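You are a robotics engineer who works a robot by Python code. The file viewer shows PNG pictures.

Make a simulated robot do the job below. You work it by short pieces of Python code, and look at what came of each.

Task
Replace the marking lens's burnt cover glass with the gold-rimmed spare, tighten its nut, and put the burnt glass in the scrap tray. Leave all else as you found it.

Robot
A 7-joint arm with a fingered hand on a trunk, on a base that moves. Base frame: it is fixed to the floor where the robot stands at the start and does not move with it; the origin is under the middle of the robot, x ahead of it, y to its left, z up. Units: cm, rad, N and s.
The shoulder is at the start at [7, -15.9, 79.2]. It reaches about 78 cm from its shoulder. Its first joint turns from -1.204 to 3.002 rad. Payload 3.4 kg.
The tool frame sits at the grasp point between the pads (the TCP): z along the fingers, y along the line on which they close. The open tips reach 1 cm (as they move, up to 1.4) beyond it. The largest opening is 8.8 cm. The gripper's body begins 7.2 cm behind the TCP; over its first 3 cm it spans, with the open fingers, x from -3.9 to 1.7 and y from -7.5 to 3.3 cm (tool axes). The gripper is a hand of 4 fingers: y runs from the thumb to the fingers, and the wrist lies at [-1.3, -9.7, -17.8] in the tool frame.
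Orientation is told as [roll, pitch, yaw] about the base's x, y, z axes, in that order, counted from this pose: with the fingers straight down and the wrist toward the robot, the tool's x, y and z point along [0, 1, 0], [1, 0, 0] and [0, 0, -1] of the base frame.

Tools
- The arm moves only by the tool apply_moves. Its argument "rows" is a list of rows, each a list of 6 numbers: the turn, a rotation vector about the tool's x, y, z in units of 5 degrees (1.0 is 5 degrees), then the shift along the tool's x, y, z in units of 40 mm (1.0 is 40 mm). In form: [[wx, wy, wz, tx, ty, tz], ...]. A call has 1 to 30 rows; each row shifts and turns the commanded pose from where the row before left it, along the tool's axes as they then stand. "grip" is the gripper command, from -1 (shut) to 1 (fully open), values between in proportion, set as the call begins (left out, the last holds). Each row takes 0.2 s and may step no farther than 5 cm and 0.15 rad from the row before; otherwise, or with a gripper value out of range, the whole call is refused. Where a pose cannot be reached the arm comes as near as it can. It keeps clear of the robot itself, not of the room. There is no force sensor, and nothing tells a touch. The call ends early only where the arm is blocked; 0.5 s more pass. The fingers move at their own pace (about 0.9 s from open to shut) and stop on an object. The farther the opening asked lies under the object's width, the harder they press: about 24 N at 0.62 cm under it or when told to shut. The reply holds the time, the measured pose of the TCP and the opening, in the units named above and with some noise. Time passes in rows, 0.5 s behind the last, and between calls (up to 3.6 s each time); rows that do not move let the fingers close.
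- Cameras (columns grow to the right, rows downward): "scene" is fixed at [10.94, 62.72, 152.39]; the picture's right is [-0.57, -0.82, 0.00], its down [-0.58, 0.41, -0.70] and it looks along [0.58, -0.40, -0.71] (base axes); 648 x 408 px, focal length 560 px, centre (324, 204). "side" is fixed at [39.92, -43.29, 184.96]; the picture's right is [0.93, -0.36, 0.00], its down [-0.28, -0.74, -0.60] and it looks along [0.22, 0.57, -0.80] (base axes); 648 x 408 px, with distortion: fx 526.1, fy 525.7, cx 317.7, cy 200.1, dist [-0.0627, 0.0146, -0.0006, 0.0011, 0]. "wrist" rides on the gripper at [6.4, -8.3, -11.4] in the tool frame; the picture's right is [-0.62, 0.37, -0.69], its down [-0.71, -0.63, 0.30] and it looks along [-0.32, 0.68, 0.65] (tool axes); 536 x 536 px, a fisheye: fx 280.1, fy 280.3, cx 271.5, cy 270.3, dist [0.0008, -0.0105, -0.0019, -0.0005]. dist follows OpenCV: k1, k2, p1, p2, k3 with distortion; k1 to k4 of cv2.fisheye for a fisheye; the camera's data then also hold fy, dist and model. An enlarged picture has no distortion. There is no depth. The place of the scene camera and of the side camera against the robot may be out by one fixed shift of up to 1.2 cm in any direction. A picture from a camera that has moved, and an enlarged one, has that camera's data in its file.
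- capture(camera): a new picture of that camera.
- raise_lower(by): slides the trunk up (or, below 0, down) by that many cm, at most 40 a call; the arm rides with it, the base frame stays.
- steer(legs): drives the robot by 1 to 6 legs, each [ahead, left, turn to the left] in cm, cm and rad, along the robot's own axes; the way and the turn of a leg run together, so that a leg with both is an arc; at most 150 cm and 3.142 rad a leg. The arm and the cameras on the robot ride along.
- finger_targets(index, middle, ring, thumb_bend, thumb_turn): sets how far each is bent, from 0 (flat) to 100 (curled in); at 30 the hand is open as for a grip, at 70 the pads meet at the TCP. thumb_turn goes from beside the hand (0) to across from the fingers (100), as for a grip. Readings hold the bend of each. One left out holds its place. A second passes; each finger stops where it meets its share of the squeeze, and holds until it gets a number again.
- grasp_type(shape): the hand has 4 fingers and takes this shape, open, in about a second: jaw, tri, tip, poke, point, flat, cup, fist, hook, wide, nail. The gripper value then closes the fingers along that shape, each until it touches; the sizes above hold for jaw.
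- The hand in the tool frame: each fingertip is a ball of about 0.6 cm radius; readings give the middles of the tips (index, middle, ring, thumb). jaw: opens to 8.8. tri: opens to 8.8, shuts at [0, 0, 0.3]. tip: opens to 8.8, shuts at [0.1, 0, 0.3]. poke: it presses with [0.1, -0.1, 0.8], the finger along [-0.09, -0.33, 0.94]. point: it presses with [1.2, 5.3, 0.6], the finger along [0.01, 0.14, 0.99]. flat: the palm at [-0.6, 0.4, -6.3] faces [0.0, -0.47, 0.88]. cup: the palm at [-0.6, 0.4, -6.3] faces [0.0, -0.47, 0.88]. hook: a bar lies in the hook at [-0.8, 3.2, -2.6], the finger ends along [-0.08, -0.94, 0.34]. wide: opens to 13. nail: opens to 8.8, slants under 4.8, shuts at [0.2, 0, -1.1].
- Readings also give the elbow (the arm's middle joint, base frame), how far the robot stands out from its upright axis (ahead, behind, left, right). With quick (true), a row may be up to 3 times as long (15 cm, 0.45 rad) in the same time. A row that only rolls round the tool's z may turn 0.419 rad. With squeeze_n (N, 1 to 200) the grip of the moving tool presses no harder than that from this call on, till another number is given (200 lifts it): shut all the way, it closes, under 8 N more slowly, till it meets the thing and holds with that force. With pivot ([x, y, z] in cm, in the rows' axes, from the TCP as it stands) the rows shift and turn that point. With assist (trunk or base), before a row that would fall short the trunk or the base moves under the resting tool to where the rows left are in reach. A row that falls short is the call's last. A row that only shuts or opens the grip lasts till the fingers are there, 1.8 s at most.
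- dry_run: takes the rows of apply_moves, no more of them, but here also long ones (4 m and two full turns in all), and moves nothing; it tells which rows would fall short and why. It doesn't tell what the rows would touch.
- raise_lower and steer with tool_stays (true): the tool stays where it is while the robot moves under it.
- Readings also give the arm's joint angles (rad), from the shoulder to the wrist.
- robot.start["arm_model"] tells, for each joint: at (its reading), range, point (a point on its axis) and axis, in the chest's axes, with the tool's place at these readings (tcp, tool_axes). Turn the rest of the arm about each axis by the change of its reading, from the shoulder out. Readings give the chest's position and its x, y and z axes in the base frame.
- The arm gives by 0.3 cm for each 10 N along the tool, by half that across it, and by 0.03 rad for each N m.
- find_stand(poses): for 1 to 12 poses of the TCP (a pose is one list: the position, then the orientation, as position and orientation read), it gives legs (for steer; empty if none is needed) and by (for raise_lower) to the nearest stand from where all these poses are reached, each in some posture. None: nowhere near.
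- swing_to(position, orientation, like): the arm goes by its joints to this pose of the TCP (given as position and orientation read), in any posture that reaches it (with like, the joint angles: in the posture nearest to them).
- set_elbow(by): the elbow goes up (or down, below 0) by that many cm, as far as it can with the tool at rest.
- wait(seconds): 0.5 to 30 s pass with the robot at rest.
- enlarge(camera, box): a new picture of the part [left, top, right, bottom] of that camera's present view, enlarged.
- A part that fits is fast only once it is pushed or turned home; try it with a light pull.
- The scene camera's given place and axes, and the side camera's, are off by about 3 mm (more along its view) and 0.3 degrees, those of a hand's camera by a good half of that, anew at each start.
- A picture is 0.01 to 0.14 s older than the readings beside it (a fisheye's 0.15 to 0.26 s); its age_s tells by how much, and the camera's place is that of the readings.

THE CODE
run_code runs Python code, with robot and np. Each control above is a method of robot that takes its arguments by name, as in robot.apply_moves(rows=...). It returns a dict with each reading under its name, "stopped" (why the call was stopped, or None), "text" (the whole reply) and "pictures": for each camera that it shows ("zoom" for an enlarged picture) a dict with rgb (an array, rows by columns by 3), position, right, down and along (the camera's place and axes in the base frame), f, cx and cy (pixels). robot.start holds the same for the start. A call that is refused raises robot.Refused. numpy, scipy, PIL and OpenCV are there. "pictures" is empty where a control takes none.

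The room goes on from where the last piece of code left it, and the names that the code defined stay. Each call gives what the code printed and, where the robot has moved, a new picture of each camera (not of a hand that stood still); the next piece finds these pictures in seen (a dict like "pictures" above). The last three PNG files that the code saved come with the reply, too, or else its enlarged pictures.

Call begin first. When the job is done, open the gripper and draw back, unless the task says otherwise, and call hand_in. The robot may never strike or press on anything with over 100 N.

Request:
begin()

```text
The code runs in /workdir/runs/start0.
time_s: 0.0
position: [54.88, -2.67, 102.43]
orientation: [0.001, -0.001, 0.001]
opening: 8.79
shape: jaw
bend: [30.0, 30.0, 30.0, 30.0, 97.0]
fingertips: [[0.48, 4.94, 0.19], [-0.89, 5.01, 0.3], [-2.21, 4.98, -0.04], [0.0, -4.95, 0.09]]
joint angles: [2.588, -0.154, 0.305, 0.393, -0.229, -1.555, 0.257]
elbow: [23.76, -10.53, 101.43]
trunk travel left (down, up): [-41.5, 42.5]
robot x, y, heading: [0.02, -0.12, -0.002]
stands out: [61.2, 22.5, 22.1, 22.2]
chest position: [0.07, -0.04, 79.28]
chest axes: [[1.0, 0.0, -0.0006], [0.0, 1.0, 0.0005], [0.0006, -0.0005, 1.0]]
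at 0 s; pictures: scene, wrist, side
```

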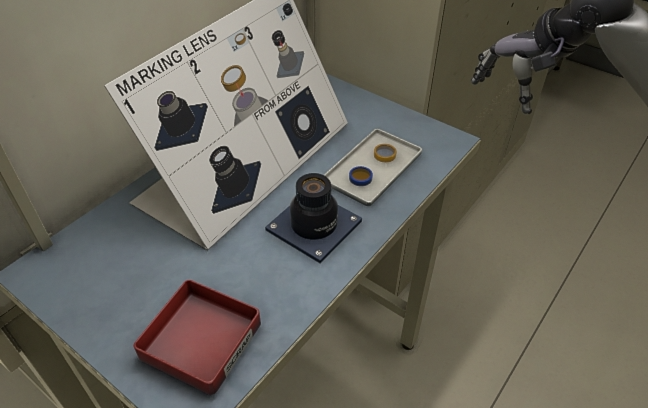

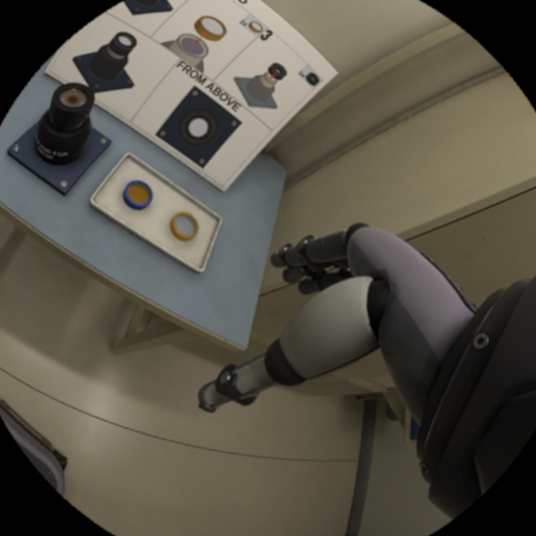

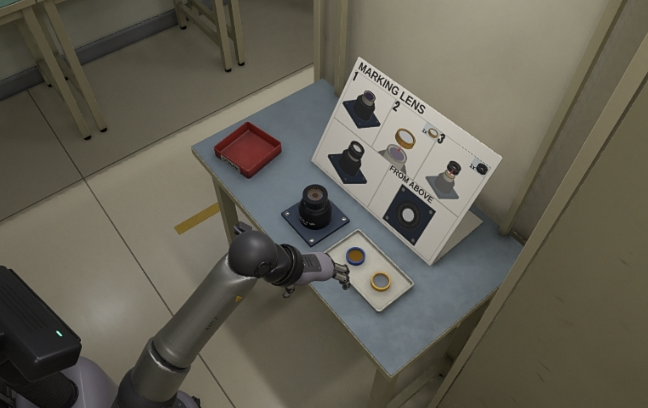

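```python
from PIL import Image
import cv2
def sv(p,name):
    Image.fromarray(np.asarray(p['rgb']).astype(np.uint8)).save(name)
r=robot.enlarge(camera='scene',box=[100,0,350,250]); sv(r['pictures']['zoom'],'a.png')
print({k:v for k,v in r['pictures']['zoom'].items() if k!='rgb'}, r['pictures']['zoom']['rgb'].shape)
r=robot.enlarge(camera='scene',box=[260,160,370,270]); sv(r['pictures']['zoom'],'b.png')
r=robot.enlarge(camera='side',box=[310,50,510,270]); sv(r['pictures']['zoom'],'c.png')
print(robot.start.keys()); print(robot.start['arm_model'])
for c,p in robot.start['pictures'].items(): print(c,{k:v for k,v in p.items() if k!='rgb'})
```

```text
{'position': array([ 10.94,  62.72, 152.39]), 'right': array([-0.5728, -0.8197,  0.    ]), 'down': array([-0.5824,  0.407 , -0.7037]), 'along': array([ 0.5768, -0.4031, -0.7105]), 'f': 914.7, 'cx': 485.6, 'cy': 332.9, 'age_s': 0.029} (408, 648, 3)
dict_keys(['stopped', 'text', 'time_s', 'position', 'orientation', 'opening', 'shape', 'bend', 'fingertips', 'joint angles', 'elbow', 'trunk travel left (down, up)', 'robot x, y, heading', 'stands out', 'chest position', 'chest axes', 'pictures', 'arm_model'])
{'at': [2.58902, -0.15289, 0.30508, 0.3934, -0.22864, -1.55596, 0.25691], 'range': [[-1.15192, 2.96706], [-0.40143, 2.56563], [-2.56563, 2.56563], [0.03491, 2.51327], [-2.86234, 2.86234], [-2.00713, 2.00713], [-3.00197, 3.00197]], 'point': [[6.95, -9.17, 0.04], [6.95, -15.84, 0.04], [11.3, -14.56, 7.1], [23.7, -10.72, 22.04], [29.49, -8.96, 29.72], [45.01, -3.89, 41.06], [48.32, -3.89, 36.67]], 'axis': [[0.0, -1.0, 0.0005], [0.8515, -0.0003, -0.5243], [0.5182, 0.1527, 0.8415], [-0.3319, 0.9427, 0.0333], [0.7808, 0.2547, 0.5706], [0.2032, -0.967, 0.1535], [0.6024, -0.0001, -0.7982]], 'slides': [False, False, False, False, False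, False, False], 'tcp': [54.71, -2.64, 23.28], 'tool_axes': [[-0.0004, 1.0, -0.0004], [1.0, 0.0004, 0.0007], [0.0007, -0.0004, -1.0]]}
scene {'position': array([ 10.94,  62.72, 152.39]), 'right': array([-0.5728, -0.8197,  0.    ]), 'down': array([-0.5824,  0.407 , -0.7037]), 'along': array([ 0.5768, -0.4031, -0.7105]), 'f': 560.5, 'cx': 324.0, 'cy': 204.0, 'age_s': 0.029}
wrist {'position': array([ 46.55,   3.75, 113.65]), 'right': array([ 0.3689, -0.6207,  0.6917]), 'down': array([-0.6298, -0.7143, -0.3051]), 'along': array([ 0.6835, -0.3231, -0.6545]), 'f': 280.1, 'cx': 271.5, 'cy': 270.3, 'fy': 280.3, 'dist': array([ 0.0008, -0.0105, -0.0019, -0.0005]), 'model': 'fisheye', 'age_s': 0.191}
side {'position': array([ 39.92, -43.29, 184.96]), 'right': array([ 0.9344, -0.3562,  0.    ]), 'down': array([-0.2837, -0.7441, -0.6049]), 'along': array([ 0.2155,  0.5652, -0.7963]), 'f': 526.1, 'cx': 317.7, 'cy': 200.1, 'fy': 525.7, 'dist': array([-0.0627,  0.0146, -0.0006,  0.0011,  0.    ]), 'model': 'radial', 'age_s': 0.037}
at 0 s; pictures: a.png, b.png, c.png
```

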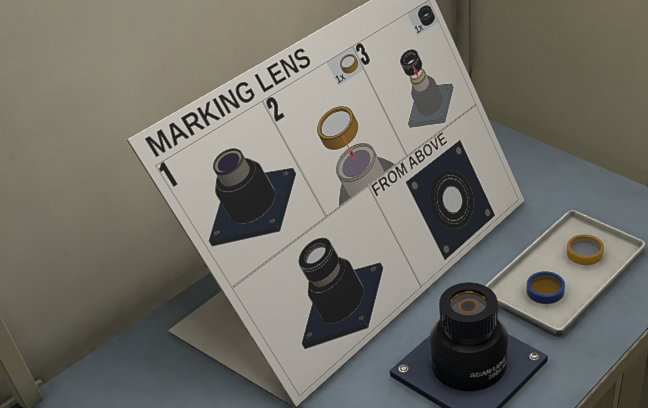

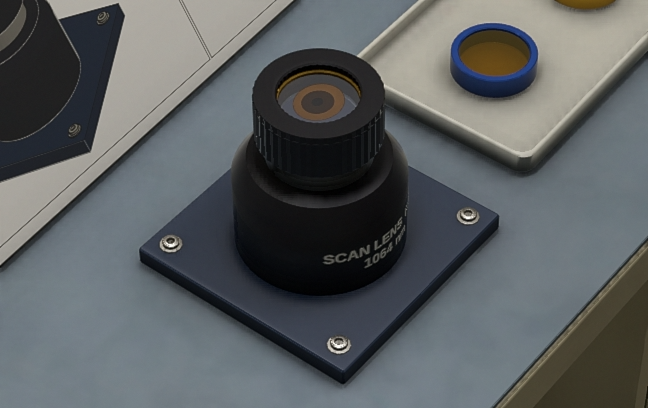

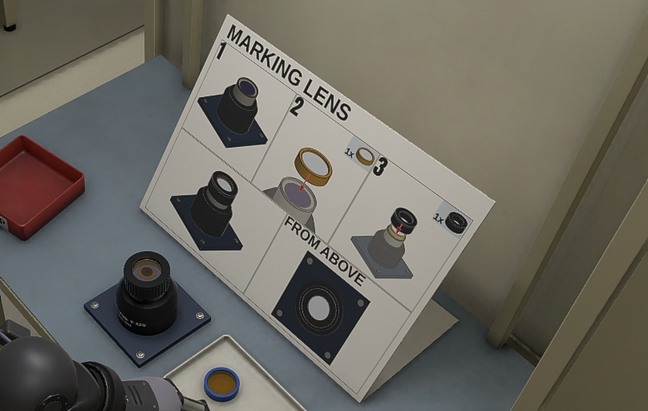

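```python
r=robot.enlarge(camera='scene',box=[200,50,290,130]); sv(r['pictures']['zoom'],'a.png')
r=robot.enlarge(camera='scene',box=[335,130,425,200]); sv(r['pictures']['zoom'],'b.png')
r=robot.enlarge(camera='side',box=[410,140,500,215]); sv(r['pictures']['zoom'],'c.png')
```

```text
at 0 s; pictures: a.png, b.png, c.png
```

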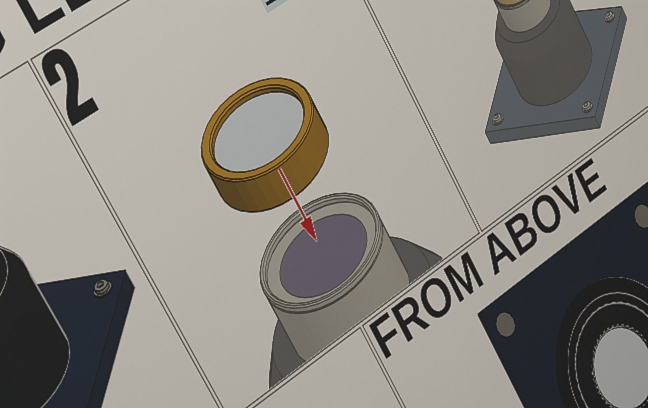

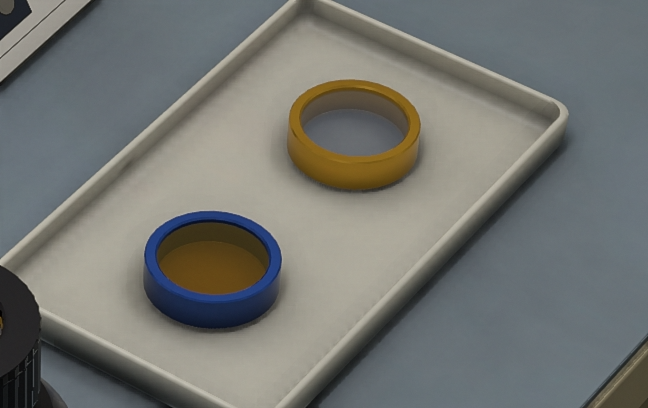

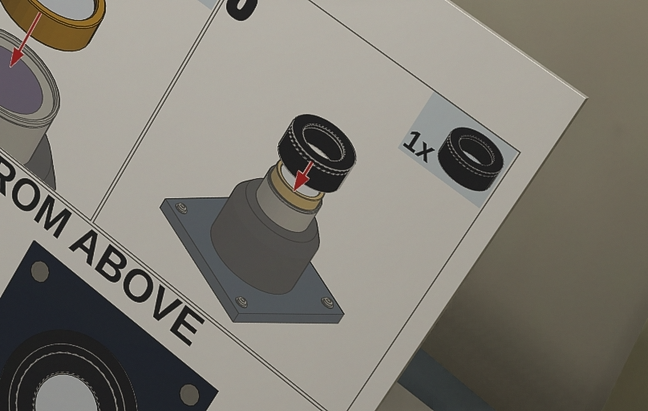

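```python
r=robot.enlarge(camera='side',box=[270,175,360,250]); sv(r['pictures']['zoom'],'a.png')
r=robot.enlarge(camera='side',box=[325,230,415,305]); sv(r['pictures']['zoom'],'b.png')
r=robot.enlarge(camera='side',box=[365,110,455,185]); sv(r['pictures']['zoom'],'c.png')
```

```text
at 0 s; pictures: a.png, b.png, c.png
```

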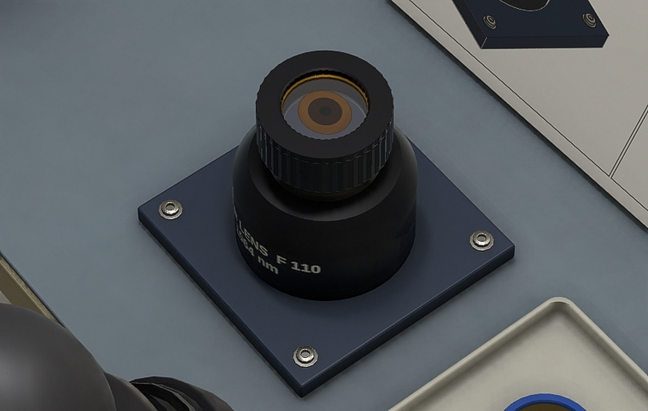

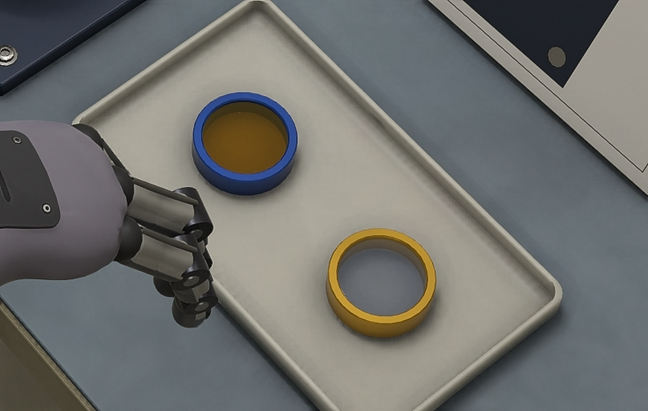

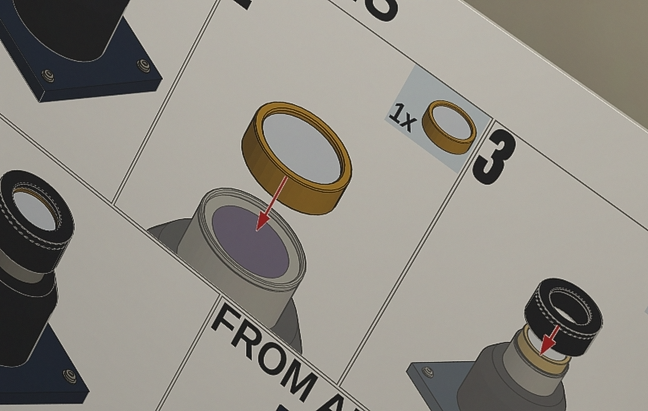

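```python
from scipy.spatial.transform import Rotation as Rot
from scipy.optimize import least_squares
np.set_printoptions(precision=3,suppress=True)
def camR(p): return np.array([p['right'],p['down'],p['along']],float)
def ray(p,u,v):
    f=p['f']; fy=p.get('fy',f); K=np.array([[f,0,p['cx']],[0,fy,p['cy']],[0,0,1.]])
    m=p.get('model')
    if m=='fisheye':
        xd=(u-p['cx'])/f; yd=(v-p['cy'])/fy; td=np.hypot(xd,yd); k=p['dist']; t=td
        for _ in range(20):
            t=td/(1+k[0]*t**2+k[1]*t**4+k[2]*t**6+k[3]*t**8)
        d=np.array([np.sin(t)*xd/max(td,1e-9),np.sin(t)*yd/max(td,1e-9),np.cos(t)])
    elif m=='radial':
        x=cv2.undistortPoints(np.array([[[u,v]]],float),K,np.array(p['dist']))[0,0]; d=np.array([x[0],x[1],1])
    else: d=np.array([(u-p['cx'])/f,(v-p['cy'])/fy,1])
    d=camR(p).T@d
    return np.array(p['position'],float),d/np.linalg.norm(d)
def proj(p,P):
    P=np.atleast_2d(np.array(P,float)); c=(P-np.array(p['position']))@camR(p).T
    f=p['f']; fy=p.get('fy',f); m=p.get('model')
    if m=='fisheye':
        r=np.hypot(c[:,0],c[:,1]); t=np.arctan2(r,c[:,2]); k=p['dist']
        td=t*(1+k[0]*t**2+k[1]*t**4+k[2]*t**6+k[3]*t**8)
        x=c[:,0]/np.maximum(r,1e-9)*td; y=c[:,1]/np.maximum(r,1e-9)*td
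    else:
        x=c[:,0]/c[:,2]; y=c[:,1]/c[:,2]
        if m=='radial':
            k1,k2,p1,p2,k3=p['dist']; r2=x*x+y*y; s=1+k1*r2+k2*r2**2+k3*r2**3
            x,y=x*s+2*p1*x*y+p2*(r2+2*x*x), y*s+p1*(r2+2*y*y)+2*p2*x*y
    return np.stack([x*f+p['cx'],y*fy+p['cy']],1)
def tri(rs):
    A=np.zeros((3,3)); b=np.zeros(3)
    for o,d in rs:
        M=np.eye(3)-np.outer(d,d); A+=M; b+=M@o
    P=np.linalg.solve(A,b)
    return P,[round(float(np.linalg.norm(np.cross(P-o,d))),2) for o,d in rs]
def onz(p,u,v,z):
    o,d=ray(p,u,v); return o+d*(z-o[2])/d[2]
def zoom(cam,box,name=None):
    r=robot.enlarge(camera=cam,box=[int(round(b)) for b in box]); p=r['pictures']['zoom']
    if name: sv(p,name)
    return p
z1=zoom('scene',[260,160,370,270]); z2=zoom('side',[270,175,360,250])
z3=zoom('scene',[335,130,425,200]); z4=zoom('side',[325,230,415,305])
S=robot.start['pictures']
print('nut top',tri([ray(z1,318,92),ray(z2,325,98)]))
print('screws')
for a,b in [((339,343),(170,208)),((468,215),(305,355))]:
    print(tri([ray(z1,*a),ray(z2,*b)]))
print('gold',tri([ray(z3,354,121),ray(z4,382,275)]))
print('blue',tri([ray(z3,213,256),ray(z4,244,136)]))
print('nut wrist',tri([ray(z1,318,92),ray(z2,325,98),ray(S['wrist'],73,98)]))
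print('gold wrist',tri([ray(z3,354,121),ray(z4,382,275),ray(S['wrist'],184,225)]))
zw=zoom('wrist',[0,60,240,300],'a.png')
```

```text
nut top (array([65.912, 26.272, 90.1  ]), [0.14, 0.14])
screws
(array([59.737, 29.427, 81.251]), [0.2, 0.2])
(array([62.666, 20.025, 81.233]), [0.22, 0.22])
gold (array([73.225,  4.337, 81.647]), [0.27, 0.27])
blue (array([70.572, 12.362, 81.682]), [0.26, 0.26])
nut wrist (array([66.075, 26.038, 89.515]), [0.39, 0.5, 0.66])
gold wrist (array([73.144,  4.11 , 81.397]), [0.52, 0.21, 0.56])
at 0 s; pictures: a.png
```

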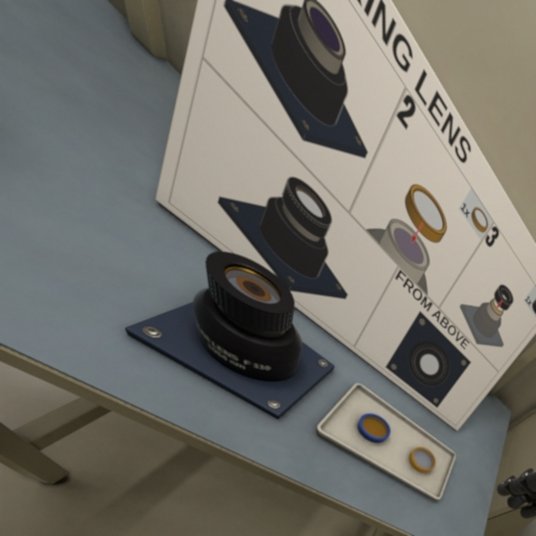

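```python
sc,sd=S['scene'],S['side']
def T(a,b): return tri([ray(sc,*a),ray(sd,*b)])
print('board TL',T((105,84),(359,57)))
print('board BL',T((207,248),(311,161)))
print('board BR',T((347,124),(431,265)))
print('table FR',T((480,140),(390,376)))
print('table BL',T((0,272),(325,80)))
print('scrap corners',T((189,280),(248,122)),T((261,311),(283,145)),T((134,349),(214,147)))
print('scrap corners2',T((189,280),(283,145)),T((261,311),(248,171)),T((134,349),(248,122)),T((212,386),(214,147)))
print('plate corner top',tri([ray(z1,344,370),ray(z2,138,209)]),'bottom',tri([ray(z1,344,384),ray(z2,139,221)]))
print('plate corner top',tri([ray(z1,499,214),ray(z2,302,385)]),'bottom',tri([ray(z1,498,228),ray(z2,302,397)]))
def diam(p,a,b,z): return np.linalg.norm(onz(p,*a,z)-onz(p,*b,z))
print('nut',diam(z1,(252,95),(385,90),90.1),diam(z2,(256,98),(394,98),90.1),'hole',diam(z2,(280,98),(369,98),90.1))
print('gold',diam(z3,(288,121),(421,121),81.65),diam(z4,(328,275),(437,275),81.65))
print('body',diam(z2,(233,210),(417,210),83))
```

```text
board TL (array([ 85.646,  48.838, 106.832]), [0.33, 0.33])
board BL (array([71.487, 43.87 , 80.585]), [0.38, 0.38])
board BR (array([85.913,  4.316, 80.379]), [0.11, 0.11])
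table FR (array([ 66.365, -15.341,  79.81 ]), [0.27, 0.27])
table BL (array([86.924, 73.571, 79.95 ]), [0.17, 0.17])
scrap corners (array([57.645, 51.488, 92.712]), [0.32, 0.32]) (array([59.916, 44.667, 84.181]), [5.45, 5.45]) (array([52.196, 58.813, 84.646]), [5.38, 5.38])
scrap corners2 (array([65.611, 49.704, 82.884]), [0.14, 0.14]) (array([54.183, 43.69 , 83.466]), [0.0, 0.0]) (array([59.205, 61.173, 82.961]), [0.01, 0.01]) (array([48.004, 54.887, 83.365]), [0.14, 0.14])
plate corner top (array([58.444, 30.028, 81.066]), [0.22, 0.22]) bottom (array([58.437, 30.045, 80.116]), [0.22, 0.22])
plate corner top (array([62.017, 18.71 , 81.096]), [0.19, 0.19]) bottom (array([62.01 , 18.714, 80.136]), [0.19, 0.19])
nut 5.8088963230766035 5.783326045109918 hole 3.729826217498414
gold 4.474457879557179 4.430367705088949
body 8.047389012262313
at 0 s; pictures: none, as the robot has not moved
```

```python
print('table front edge',onz(sc,480,140,80),onz(sc,237,407,80),onz(sd,191,149,80),onz(sd,390,376,80))
AM=robot.start['arm_model']
q0=np.array(AM['at']); PT=np.array(AM['point']); AX=np.array(AM['axis']); AX/=np.linalg.norm(AX,axis=1)[:,None]; RG=np.array(AM['range'])
R0=np.array([[0,1,0],[1,0,0],[0,0,-1.]]).T
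def rodr(a,t):
    K=np.array([[0,-a[2],a[1]],[a[2],0,-a[0]],[-a[1],a[0],0]]); return np.eye(3)+np.sin(t)*K+(1-np.cos(t))*K@K
def fk(q):
    R=np.eye(3); t=np.zeros(3); pts=[];axs=[]
    for i in range(7):
        pts.append(R@PT[i]+t); axs.append(R@AX[i])
        Ri=rodr(AX[i],q[i]-q0[i]); ti=PT[i]-Ri@PT[i]
        t=R@ti+t; R=R@Ri
    return R@np.array(AM['tcp'])+t, R@np.array(AM['tool_axes']).T, np.array(pts),np.array(axs)
def ori2R(o): return Rot.from_euler('xyz',o).as_matrix()@R0
def R2ori(R): return Rot.from_matrix(R@R0.T).as_euler('xyz')
def ik(p,R,q,n=40):
    q=q.copy()
    for _ in range(n):
        pp,RR,pts,axs=fk(q)
        e=np.r_[(p-pp)/30,Rot.from_matrix(R@RR.T).as_rotvec()]
        if np.linalg.norm(e)<1e-3: return q,True
        J=np.vstack([np.cross(axs,pp-pts).T/30,axs.T])
        dq=J.T@np.linalg.solve(J@J.T+0.002*np.eye(6),e)
        q=np.clip(q+np.clip(dq,-.3,.3),RG[:,0]+.05,RG[:,1]-.05)
    return q,False
qs=np.array([1.0,0.5,0,1.3,0,-1.0,0])
import time
t0=time.time()
for dz in [-10,-20,-30]:
  for dx in [40,48,56]:
    out=[]
    for dy in [-15,0,15]:
        p=np.array([dx,dy,dz*1.])
        q=np.array(robot.start['joint angles']); pp=fk(q)[0]
        for s in np.linspace(0,1,8): q,ok=ik(pp+(p-pp)*s,R0,q)
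        lim=[]
        for sg in (-1,1):
            qq=q.copy(); a=0
            while abs(a)<3.2:
                qq,ok=ik(p,ori2R([0,0,a+sg*.1]),qq)
                if not ok: break
                a+=sg*.1
            lim.append(round(a,1))
        out.append((dy,lim))
    print(dz,dx,out)
print(time.time()-t0)
```

```text
table front edge [ 66.527 -15.134  80.   ] [45.043 53.087 80.   ] [42.347 59.789 80.   ] [ 66.055 -15.508  80.   ]
-10 40 [(-15, [-3.2, 3.2]), (0, [-2.4, 3.2]), (15, [0, 3.2])]
-10 48 [(-15, [-3.2, 2.9]), (0, [-0.2, 2.9]), (15, [0, 2.6])]
-10 56 [(-15, [-0.6, 2.2]), (0, [-0.1, 2.2]), (15, [0, 1.8])]
-20 40 [(-15, [0, 0]), (0, [-2.2, 3.1]), (15, [-0.5, 2.6])]
-20 48 [(-15, [-0.2, 3.2]), (0, [0, 0]), (15, [-0.5, 2.6])]
-20 56 [(-15, [-0.4, 2.4]), (0, [0, 2.3]), (15, [0, 1.8])]
-30 40 [(-15, [-1.4, 0]), (0, [-3.2, 3.2]), (15, [-0.7, 2.5])]
-30 48 [(-15, [-0.2, 3.2]), (0, [-3.2, 3.2]), (15, [-0.5, 2.2])]
-30 56 [(-15, [-0.3, 2.2]), (0, [0, 0]), (15, [-0.1, 1.7])]
4.725504636764526
at 0 s; pictures: none, as the robot has not moved
```

```python
ST={}
def upd(r):
    ST.update({k:v for k,v in r.items() if k not in('pictures',)}); return r
def show(r=None):
    r=r or ST
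    print('t',r['time_s'],'pos',r['position'],'ori',r['orientation'],'open',r['opening'],'stopped',r['stopped']); 
    print('  q',r['joint angles'],'elbow',r['elbow'],'bend',r['bend']); print('  tips',r['fingertips'])
r=upd(robot.raise_lower(by=24)); show()
r=upd(robot.steer(legs=[[20,17,0.3]])); show(); print(r['text'])
```

```text
t 3.3 pos [54.96, -2.64, 126.33] ori [0.001, 0.001, 0.001] open 8.75 stopped None
  q [2.588, -0.154, 0.3, 0.394, -0.223, -1.555, 0.257] elbow [23.86, -10.85, 125.11] bend [30.0, 30.0, 30.0, 30.0, 97.0]
  tips [[0.48, 4.94, 0.19], [-0.89, 5.01, 0.3], [-2.21, 4.98, -0.04], [0.0, -4.95, 0.09]]
t 5.8 pos [70.65, 33.23, 126.33] ori [0.003, 0.002, 0.299] open 8.75 stopped None
  q [2.587, -0.154, 0.298, 0.391, -0.223, -1.557, 0.255] elbow [43.28, 16.35, 124.95] bend [30.0, 30.0, 30.0, 30.0, 97.0]
  tips [[0.48, 4.94, 0.19], [-0.89, 5.01, 0.3], [-2.21, 4.98, -0.04], [0.0, -4.95, 0.09]]
time_s: 5.8
position: [70.65, 33.23, 126.33]
orientation: [0.003, 0.002, 0.299]
opening: 8.75
shape: jaw
bend: [30.0, 30.0, 30.0, 30.0, 97.0]
fingertips: [[0.48, 4.94, 0.19], [-0.89, 5.01, 0.3], [-2.21, 4.98, -0.04], [0.0, -4.95, 0.09]]
joint angles: [2.587, -0.154, 0.298, 0.391, -0.223, -1.557, 0.255]
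elbow: [43.28, 16.35, 124.95]
trunk travel left (down, up): [-65.5, 18.5]
robot x, y, heading: [17.17, 19.91, 0.299]
stands out: [61.2, 24.3, 25.1, 26.3]
chest position: [17.61, 19.76, 103.18]
chest axes: [[0.9557, 0.2942, -0.0004], [-0.2942, 0.9557, 0.0006], [0.0006, -0.0005, 1.0]]
at 6 s; pictures: scene, wrist, side
```

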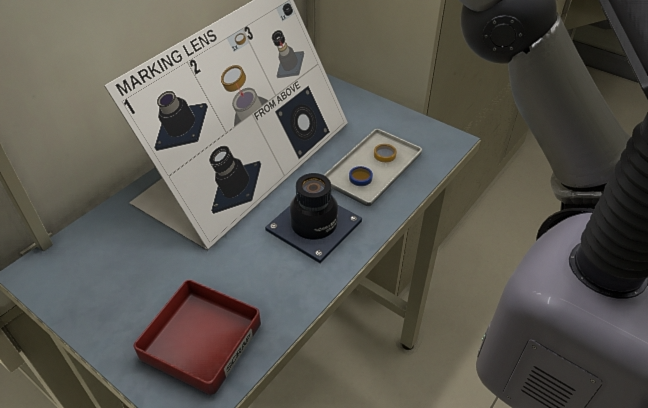

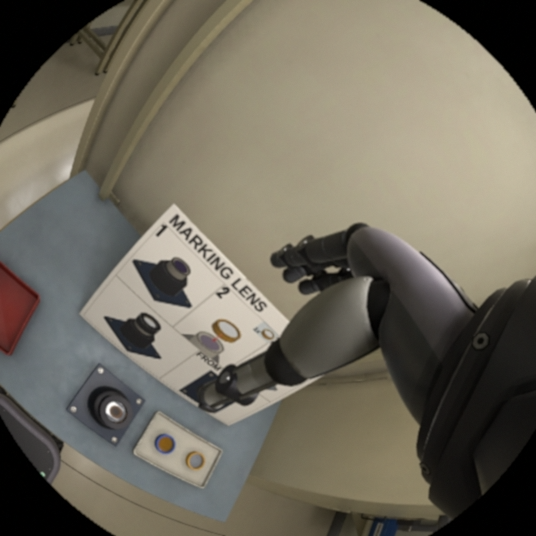

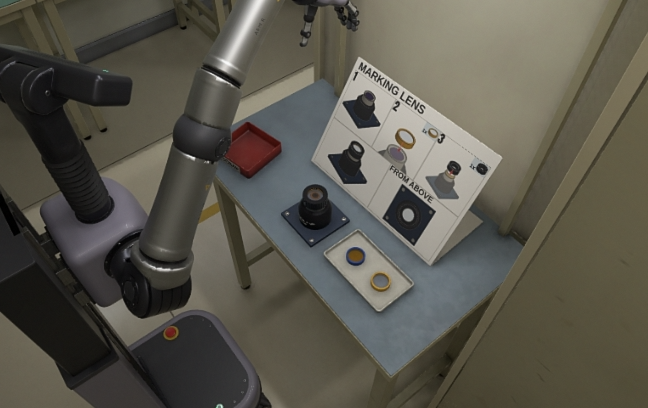

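```python
CMD={'p':np.array(ST['position'],float),'R':ori2R(ST['orientation'])}
def mkrows(p0,Rr0,way,step=2.5,astep=0.12):
    rows=[]; p=p0.copy(); R=Rr0.copy()
    for (p1,R1) in way:
        p1=np.array(p1,float); rv=Rot.from_matrix(R.T@R1).as_rotvec()
        n=max(1,int(np.ceil(max(np.linalg.norm(p1-p)/step,np.linalg.norm(rv)/astep)-1e-6)))
        dp=(p1-p)/n; dR=Rot.from_rotvec(rv/n).as_matrix()
        for i in range(n):
            rows.append(list(np.r_[rv/n/np.radians(5),R.T@dp/4.0])); R=R@dR; p=p+dp
    return [[float(x) for x in r] for r in rows],p,R
def sync():
    CMD['p']=np.array(ST['position'],float); CMD['R']=ori2R(ST['orientation'])
def go(way,step=2.5,astep=0.12,quiet=False,**kw):
    rows,p,R=mkrows(CMD['p'],CMD['R'],way,step,astep)
    for i in range(0,len(rows),30):
        r=upd(robot.apply_moves(rows=rows[i:i+30],**kw))
        if r['stopped']:
            print('STOPPED',r['text']); sync(); return r
    CMD['p'],CMD['R']=p,R
    if not quiet:
        print('cmd',p,R2ori(R),'err',np.array(r['position'])-p,Rot.from_matrix(ori2R(r['orientation'])@R.T).as_rotvec(),'open',r['opening'])
    return r
def Y(a): return ori2R([0,0,a])
def dry(way,step=4.5,astep=0.14):
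    rows,p,R=mkrows(CMD['p'],CMD['R'],way,1e3,1.0)
    r=robot.dry_run(rows=rows); print(r['text']); return r
L=np.array([66,26.2,0])
dry([([66,26.2,105],Y(0.3)),([66,26.2,89],Y(0.3))]+[([66,26.2,89],Y(0.3+a)) for a in np.arange(0.2,3.3,0.2)]);
dry([([66,26.2,105],Y(0.3)),([66,26.2,89],Y(0.3))]+[([66,26.2,89],Y(0.3-a)) for a in np.arange(0.2,3.3,0.2)]);
```

```text
every row is in reach
fingertips at the last pose, as now bent (base frame): [[61.7, 24.0, 88.9], [61.1, 25.3, 88.8], [60.6, 26.6, 89.1], [70.8, 28.0, 89.0]]
would fall short: row 18 (row 18: the arm would meet the robot's body; short by 0.1 cm and 0.209 rad; another posture of the arm reaches the last pose; with assist the robot looks for a place from which the rows are in reach)
fingertips at the last pose, as now bent (base frame): [[61.4, 24.5, 88.9], [61.0, 25.9, 88.8], [60.7, 27.2, 89.1], [70.9, 27.4, 89.0]]
at 6 s; pictures: scene, wrist, side
```

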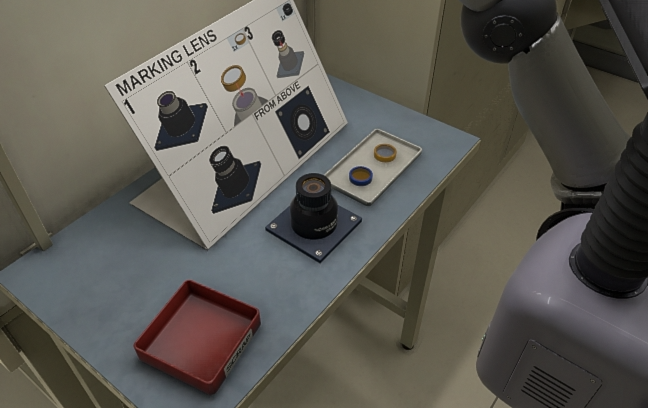

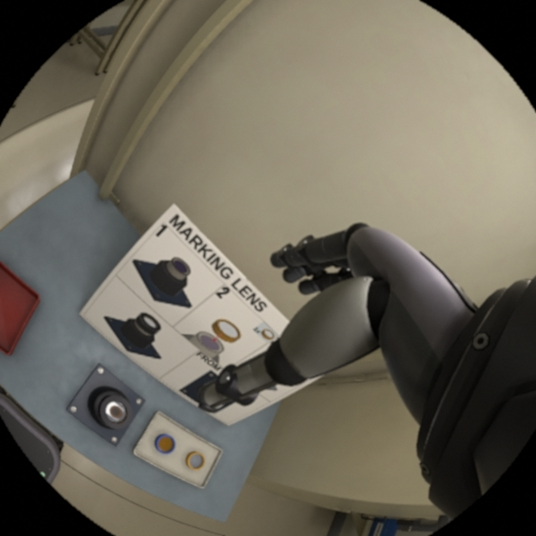

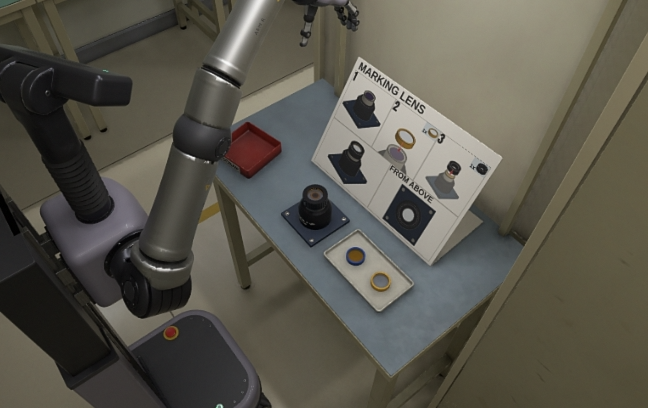

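```python
r=upd(robot.grasp_type(shape='tri')); show()
r=go([([66,26.2,108],Y(0.3)),([66,26.2,96],Y(0.3))]); show()
```

```text
t 6.7 pos [70.67, 33.26, 126.32] ori [0.003, 0.002, 0.299] open 8.61 stopped None
  q [2.588, -0.154, 0.298, 0.391, -0.223, -1.557, 0.255] elbow [43.28, 16.35, 124.95] bend [31.0, 30.0, 93.0, 30.0, 97.0]
  tips [[0.64, 4.82, 0.17], [-0.71, 4.98, 0.26], [-2.08, -0.72, -4.23], [0.0, -4.95, 0.09]]
cmd [66.  26.2 96. ] [0.  0.  0.3] err [ 0.2  -0.01  0.16] [ 0.002  0.003 -0.001] open 8.61
t 10.5 pos [66.2, 26.19, 96.16] ori [0.003, 0.002, 0.299] open 8.61 stopped None
  q [2.782, 0.431, 0.517, 2.07, -1.363, -0.675, 1.253] elbow [42.85, 0.11, 126.77] bend [31.0, 30.0, 95.0, 30.0, 97.0]
  tips [[0.64, 4.82, 0.17], [-0.71, 4.98, 0.26], [-2.1, -0.62, -4.71], [0.0, -4.95, 0.09]]
at 11 s; pictures: scene, wrist, side
```

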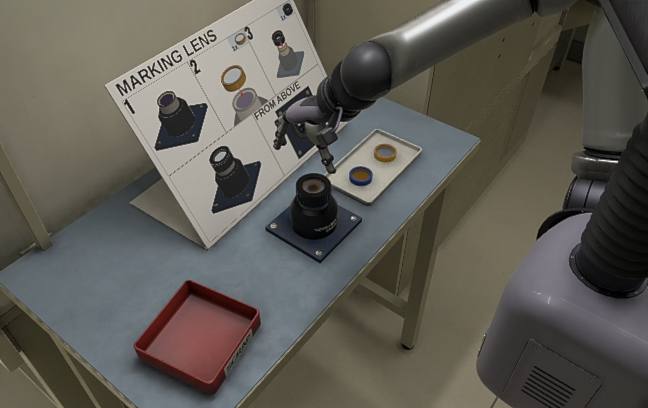

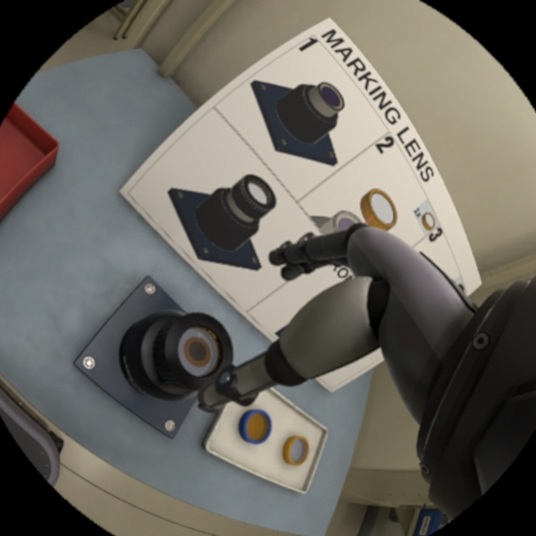

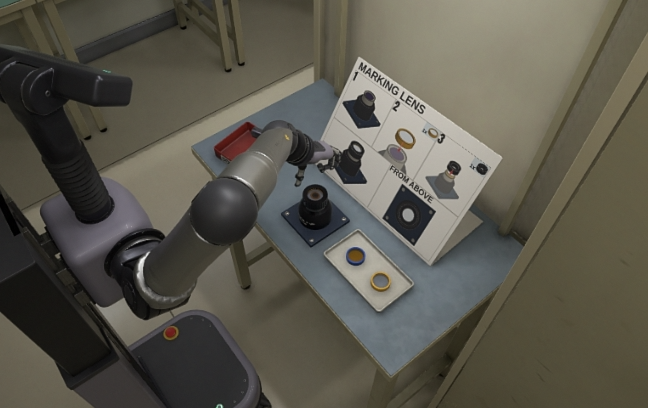

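```python
views=[]
def snap():
    r=upd(robot.wait(seconds=0.5))
    c=robot.capture(camera='wrist'); p=c['pictures']['wrist']
    v=dict(p); v['tp']=np.array(r['position'],float); v['tR']=ori2R(r['orientation']); v['keys']=list(c.keys())
    views.append(v); return v
for (pos,yw) in [([66,26.2,96],0.3),([66,26.2,99],-0.7),([66,26.2,94],-0.3),([66,26.2,97],1.0),([66,26.2,100],1.8),([64,24,95],1.4),([68,27,103],0.3)]:
    go([(pos,Y(yw))]); snap()
print(views[0]['keys'])
im=np.vstack([np.hstack([views[i]['rgb'] for i in range(4)]),np.hstack([views[i]['rgb'] for i in (4,5,6,6)])])
Image.fromarray(im.astype(np.uint8)).save('a.png')
```

```text
cmd [66.  26.2 96. ] [0.  0.  0.3] err [0.19 0.18 0.06] [ 0.003  0.001 -0.001] open 8.61
cmd [66.  26.2 99. ] [ 0.   0.  -0.7] err [ 0.11 -0.09 -0.11] [ 0.003 -0.001 -0.   ] open 8.61
cmd [66.  26.2 94. ] [ 0.   0.  -0.3] err [0.11 0.05 0.19] [ 0.001  0.002 -0.002] open 8.61
cmd [66.  26.2 97. ] [0. 0. 1.] err [0.09 0.   0.08] [-0.002 -0.001  0.   ] open 8.61
cmd [ 66.   26.2 100. ] [0.  0.  1.8] err [0.11 0.11 0.04] [-0.001 -0.003  0.004] open 8.61
cmd [64. 24. 95.] [0.  0.  1.4] err [0.22 0.   0.07] [-0.001  0.     0.001] open 8.61
cmd [ 68.  27. 103.] [0.  0.  0.3] err [0.11 0.04 0.09] [-0.001  0.004  0.006] open 8.61
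['stopped', 'text', 'taken', 'pictures']
at 27 s; pictures: scene, wrist, side
```

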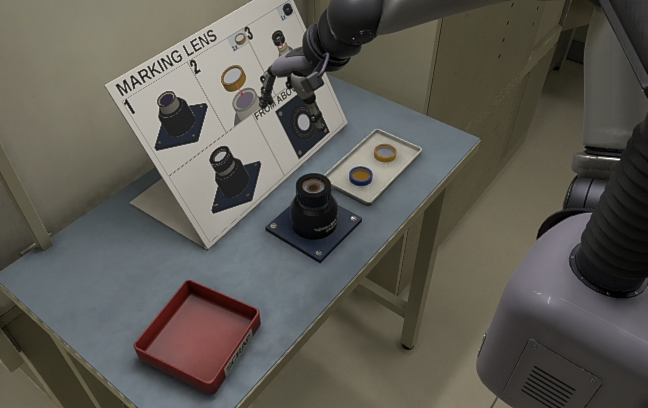

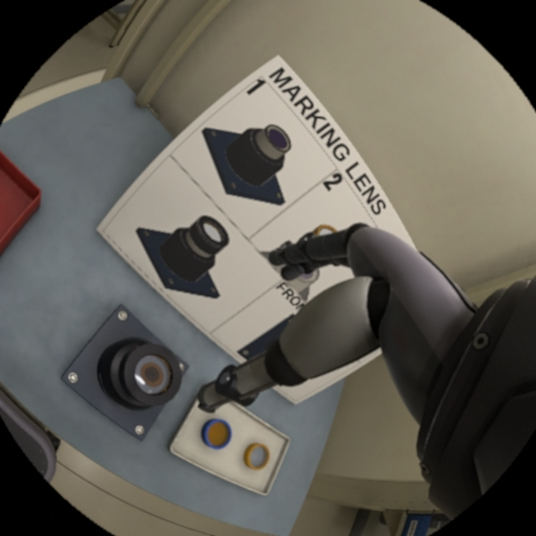

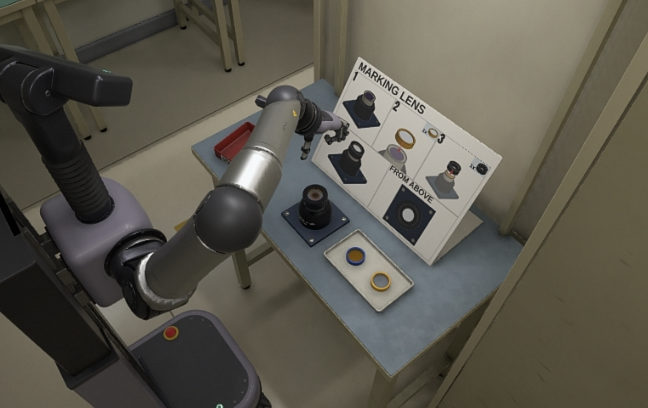

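```python
import os; print(os.getcwd(), os.listdir('.'))
scr0=np.array([[59.74,29.43,81.2],[62.67,20.03,81.2],[72.1,23.0,81.2],[69.15,32.4,81.2]])
tiles=[]
for v in views:
    g=np.asarray(v['rgb']).astype(float).mean(2); uv=proj(v,scr0); v['scr']={}
    im=np.asarray(v['rgb']).astype(np.uint8).copy()
    im=cv2.resize(im,None,fx=3,fy=3,interpolation=cv2.INTER_CUBIC)
    gb=cv2.GaussianBlur(g,(0,0),2.5)-cv2.GaussianBlur(g,(0,0),6)
    for k,(u,w) in enumerate(uv):
        u0,w0=int(round(u)),int(round(w)); W=gb[w0-8:w0+9,u0-8:u0+9]
        j,i=np.unravel_index(W.argmax(),W.shape); uu,ww=u0-8+i,w0-8+j
        for _ in range(3):
            yy,xx=np.mgrid[int(round(ww))-8:int(round(ww))+9,int(round(uu))-8:int(round(uu))+9]
            G=g[yy,xx]; m=np.hypot(xx-uu,yy-ww)<7.5; bg=np.percentile(G[m],20)
            wt=np.clip(G-bg-10,0,35)*m; uu=(wt*xx).sum()/wt.sum(); ww=(wt*yy).sum()/wt.sum()
        v['scr'][k]=(uu,ww)
        cv2.circle(im,(int(uu*3+1),int(ww*3+1)),2,(255,0,0),-1); cv2.putText(im,str(k),(int(uu*3+15),int(ww*3)),0,0.7,(255,255,0),2)
        cv2.circle(im,(int(u*3+1),int(w*3+1)),2,(0,255,0),-1)
    c=proj(v,[66,26.2,85])[0]*3; x0=int(max(0,c[0]-260)); y0=int(min(1608-520,max(0,c[1]-260)))
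    tiles.append(im[y0:y0+520,x0:x0+520])
Image.fromarray(np.vstack([np.hstack(tiles[:2]),np.hstack(tiles[2:4])])).save('d1.png')
Image.fromarray(np.vstack([np.hstack(tiles[4:6]),np.hstack([tiles[6],tiles[6]])])).save('d2.png')
```

```text
/workdir/runs/start0 ['now.json', '.link', '.new', 'a.png', '.mark', 'c.png', '.shown', 'printed.txt', 'pics', 'b.png']
code11:16: RuntimeWarning: invalid value encountered in scalar divide
  wt=np.clip(G-bg-10,0,35)*m; uu=(wt*xx).sum()/wt.sum(); ww=(wt*yy).sum()/wt.sum()
Traceback (most recent call last):
  File "code11", line 18, in <module>
    cv2.circle(im,(int(uu*3+1),int(ww*3+1)),2,(255,0,0),-1); cv2.putText(im,str(k),(int(uu*3+15),int(ww*3)),0,0.7,(255,255,0),2)
                   ~~~^^^^^^^^
ValueError: cannot convert float NaN to integer
at 27 s; pictures: none, as the robot has not moved
```

```python
tiles=[]
for v in views:
    g=np.asarray(v['rgb']).astype(float).mean(2); uv=proj(v,scr0); v['scr']={}
    im=np.asarray(v['rgb']).astype(np.uint8).copy()
    im=cv2.resize(im,None,fx=3,fy=3,interpolation=cv2.INTER_CUBIC)
    gb=cv2.GaussianBlur(g,(0,0),2.5)-cv2.GaussianBlur(g,(0,0),6)
    for k,(u,w) in enumerate(uv):
      try:
        u0,w0=int(round(u)),int(round(w)); W=gb[w0-8:w0+9,u0-8:u0+9]
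        j,i=np.unravel_index(W.argmax(),W.shape); uu,ww=u0-8+i,w0-8+j
        for _ in range(3):
            yy,xx=np.mgrid[int(round(ww))-8:int(round(ww))+9,int(round(uu))-8:int(round(uu))+9]
            G=g[yy,xx]; m=np.hypot(xx-uu,yy-ww)<7.5; bg=np.percentile(G[m],20)
            wt=np.clip(G-bg-10,0,35)*m; uu=(wt*xx).sum()/wt.sum(); ww=(wt*yy).sum()/wt.sum()
        cv2.circle(im,(int(uu*3+1),int(ww*3+1)),2,(255,0,0),-1); cv2.putText(im,str(k),(int(uu*3+15),int(ww*3)),0,0.7,(255,255,0),2)
        v['scr'][k]=(uu,ww)
        cv2.circle(im,(int(u*3+1),int(w*3+1)),2,(0,255,0),-1)
      except ValueError: pass
    c=proj(v,[66,26.2,85])[0]*3; x0=int(max(0,c[0]-260)); y0=int(min(1608-520,max(0,c[1]-260)))
    tiles.append(im[y0:y0+520,x0:x0+520])
Image.fromarray(np.vstack([np.hstack(tiles[:2]),np.hstack(tiles[2:4])])).save('d1.png')
Image.fromarray(np.vstack([np.hstack(tiles[4:6]),np.hstack([tiles[6],tiles[6]])])).save('d2.png')
```

```text
code12:15: RuntimeWarning: invalid value encountered in scalar divide
  wt=np.clip(G-bg-10,0,35)*m; uu=(wt*xx).sum()/wt.sum(); ww=(wt*yy).sum()/wt.sum()
at 27 s; pictures: d1.png, d2.png
```

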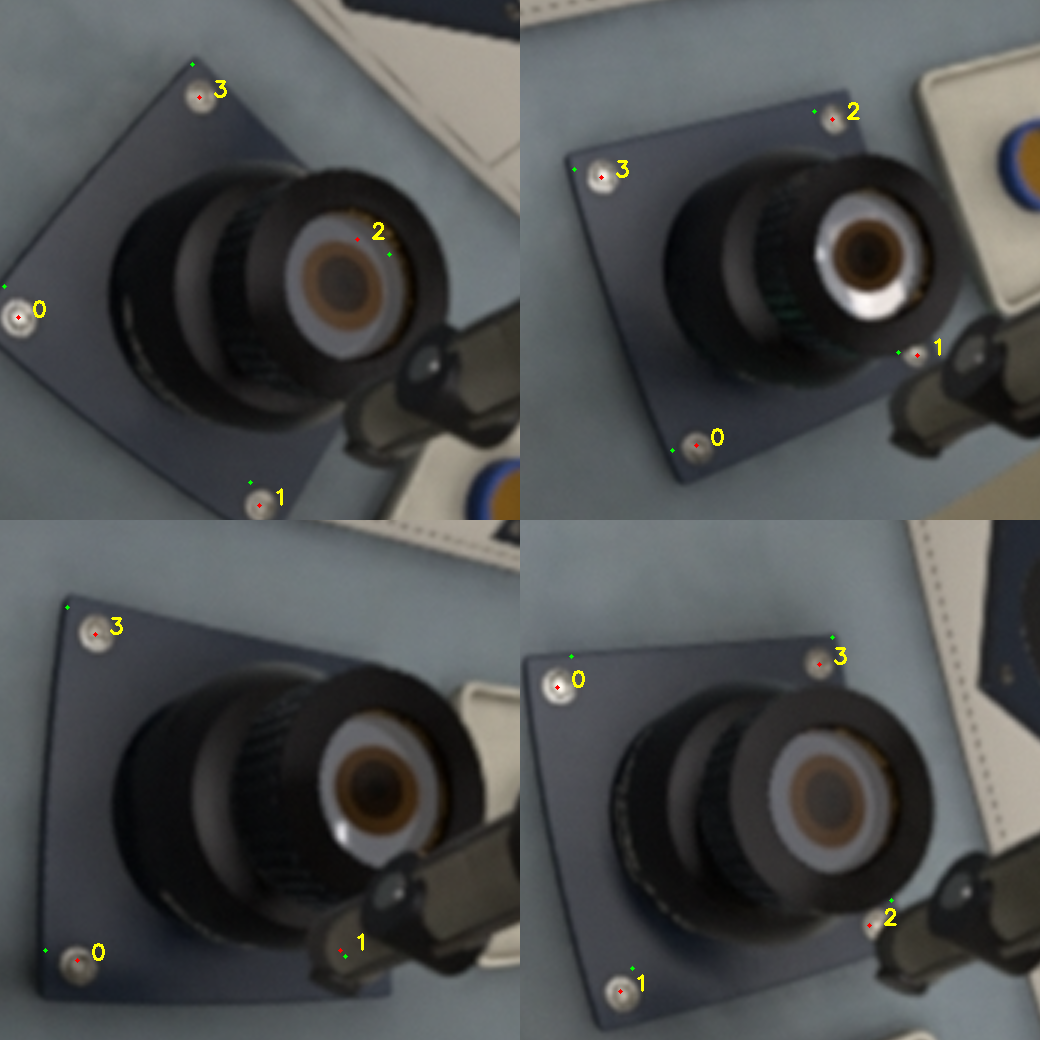

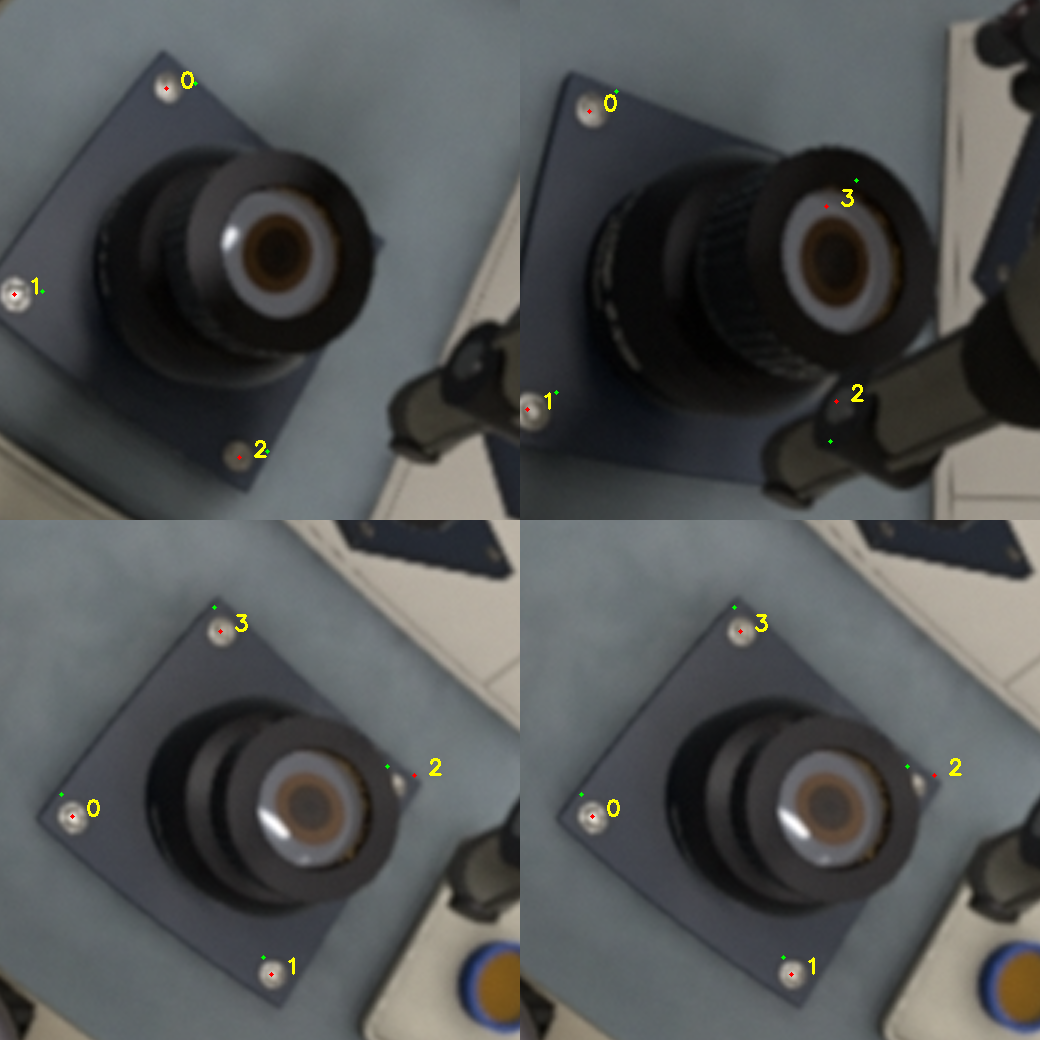

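```python
good={0:[0,1,3],1:[0,2,3],2:[3],3:[0,1,3],4:[0,1,2],5:[0,1],6:[0,1,3]}
obs=[(i,k,np.array(views[i]['scr'][k])) for i in good for k in good[i]]
# burn mark centre
for i,v in enumerate(views):
    im=np.asarray(v['rgb']).astype(float); c=proj(v,[66,25.6,89.3])[0]
    yy,xx=np.mgrid[0:536,0:536]
    m=((im[...,0]-im[...,2])>12)&(np.hypot(xx-c[0],yy-c[1])<30)
    from scipy import ndimage as ndi
    m=ndi.binary_fill_holes(m); m=ndi.binary_opening(m,iterations=4); lab,n=ndi.label(m)
    if n==0: print(i,'none'); continue
    k=1+np.argmax([(lab==j+1).sum() for j in range(n)]); cy,cx=ndi.center_of_mass(lab==k)
    print(i,c,cx,cy,(lab==k).sum()); obs.append((i,4,np.array([cx,cy])))
def corr(v,h,dpose=None):
    # h: shift(3, tool axes), rot(3, tool axes)
    tR=v['tR']; w=dict(v)
    dR=tR@Rot.from_rotvec(h[3:6]).as_matrix()@tR.T
    w['position']=np.array(v['position'])+tR@h[:3]
    for k in('right','down','along'): w[k]=dR@np.array(v[k])
    return w
def pts(x):
    c=x[6:9]; a=x[9]; s=x[10]
    P=[c+s*np.array([np.cos(a+t),np.sin(a+t),0]) for t in np.radians([135,225,315,45])]
    return np.array(P+[x[11:14]])
def res(x):
    P=pts(x); r=[]
    for i,k,uv in obs: r+=list((proj(corr(views[i],x[:6]),P[k])[0]-uv)/0.7)
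    return np.r_[r,x[:3]/0.18,x[3:6]/0.004]
x0=np.r_[np.zeros(6),66,25.6,81,0.3,7,66,25.6,89]
f=least_squares(res,x0); print(f.x, np.sqrt(np.mean(f.fun[:-6]**2))*0.7); print(f.fun)
print(np.sqrt(np.diag(np.linalg.inv(f.jac.T@f.jac))))
HE=f.x[:6]; print(pts(f.x))
for v in views: print(v['tR'].T@(v['position']-v['tp']))
```

```text
0 [197.957 344.704] 197.22392638036808 351.55674846625766 652
1 [187.266 342.57 ] 190.40286298568506 344.93660531697344 489
2 [216.876 338.234] 220.4378612716763 344.21098265895955 692
3 [187.798 343.356] 181.5780998389694 347.7632850241546 621
4 [167.897 344.955] 160.24586776859505 342.1219008264463 484
5 [230.201 328.651] 221.97392923649906 329.61080074487893 537
6 [152.216 369.977] 151.66590909090908 374.1909090909091 440
[-0.003 -0.149 -0.001  0.002 -0.003  0.002 65.635 25.095 80.554  0.299
  6.965 65.605 25.086 88.996] 0.5239088716333437
[-0.731 -0.733 -0.88  -1.031 -0.878 -0.303  1.022  0.734  1.367  0.048
  1.286 -0.164 -0.844 -0.526  0.045 -1.103 -0.201  0.191 -0.649 -0.451
  0.311  0.718  0.014  1.026 -1.685 -0.078  0.281 -0.161  1.109  1.253
  0.07   0.157 -0.057 -0.133  0.071  0.383 -0.787 -0.53   2.042  0.335
 -1.138 -0.198  0.18  -0.727 -0.074  0.863  0.386  0.384 -0.096  0.663
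 -0.015 -0.83  -0.004  0.402 -0.636  0.482]
[0.092 0.103 0.18  0.003 0.003 0.004 0.024 0.024 0.272 0.005 0.051 0.029
 0.03  0.226]
[[59.478 28.352 80.554]
 [62.378 18.938 80.554]
 [71.791 21.838 80.554]
 [68.891 31.252 80.554]
 [65.605 25.086 88.996]]
[  6.203  -8.301 -11.351]
[  6.594  -8.453 -11.502]
[  6.34   -8.25  -11.184]
[  6.202  -8.381 -11.176]
[  6.457  -8.441 -11.463]
[  6.409  -8.314 -11.242]
[  6.392  -8.261 -11.314]
at 27 s; pictures: none, as the robot has not moved
```

```python
PS=pts(f.x)[:4]; LX=np.array([65.62,25.09])
def fitshift(p,ob):
    def rs(d):
        w=dict(p); w['position']=np.array(p['position'])+d
        return np.r_[np.concatenate([proj(w,P)[0]-np.array(uv) for P,uv in ob]),(d-np.array([-0.28,-1.1,-0.69]))/0.3]
    g=least_squares(rs,np.zeros(3)); print(g.x,g.fun); return g.x
SH={'scene':fitshift(z1,[(PS[0],(339,343)),(PS[1],(468,215)),(PS[3],(170,242))]),'side':fitshift(z2,[(PS[0],(170,208)),(PS[1],(305,355)),(PS[2],(482,239))])}
def fx(p,cam):
    w=dict(p)
    if cam=='wrist':
        w['tR']=ori2R(ST['orientation']); return corr(w,HE)
    w['position']=np.array(p['position'])+SH[cam]; return w
def circ(c,r,n=72):
    t=np.linspace(0,2*np.pi,n); return np.array(c)+np.stack([r*np.cos(t),r*np.sin(t),0*t],1)
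def overlay(p,items,name=None,s=2):
    im=cv2.resize(np.asarray(p['rgb']).astype(np.uint8),None,fx=s,fy=s,interpolation=cv2.INTER_CUBIC)
    cols=[(255,0,0),(0,255,0),(0,200,255),(255,255,0),(255,0,255)]
    for i,P in enumerate(items):
        for u,v in proj(p,P):
            if np.isfinite(u) and abs(u)<5000 and abs(v)<5000: cv2.circle(im,(int(round(u*s+(s-1)/2)),int(round(v*s+(s-1)/2))),1,cols[i%5],-1)
    if name: Image.fromarray(im).save(name)
    return im
def zat(cam,P,half,name=None):
    base=S[cam] if cam!='wrist' else robot.capture(camera='wrist')['pictures']['wrist']
    u,v=proj(fx(base,cam),P)[0]; W,H=(648,408) if cam!='wrist' else (536,536)
    hw=half*(W/H); box=[max(0,u-hw),max(0,v-half),min(W,u+hw),min(H,v+half)]
    return fx(zoom(cam,box,name),cam)
its=[circ([*LX,89.4],2.9),circ([*LX,86.6],2.9),circ([*LX,89.4],1.86),circ([*LX,80.4],4.0)]
a=overlay(zat('scene',[*LX,86],34),its,'d1.png'); b=overlay(zat('side',[*LX,86],34),its,'d2.png')
w=corr(views[5],HE); im=overlay(w,its,s=4); Image.fromarray(im[1000:1700,400:1200]).save('d3.png')
print(tri([ray(fx(z3,'scene'),354,121),ray(fx(z4,'side'),382,275)]))
```

```text
[-0.381 -1.234 -0.884] [-1.059 -0.063  0.21   0.091  0.987  0.049 -0.338 -0.447 -0.647]
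[-0.092 -0.984 -0.642] [ 0.179 -0.034  0.085 -0.224 -0.199  0.181  0.628  0.386  0.161]
(array([72.943,  3.257, 80.948]), [0.05, 0.05])
at 27 s; pictures: d1.png, d2.png, d3.png
```

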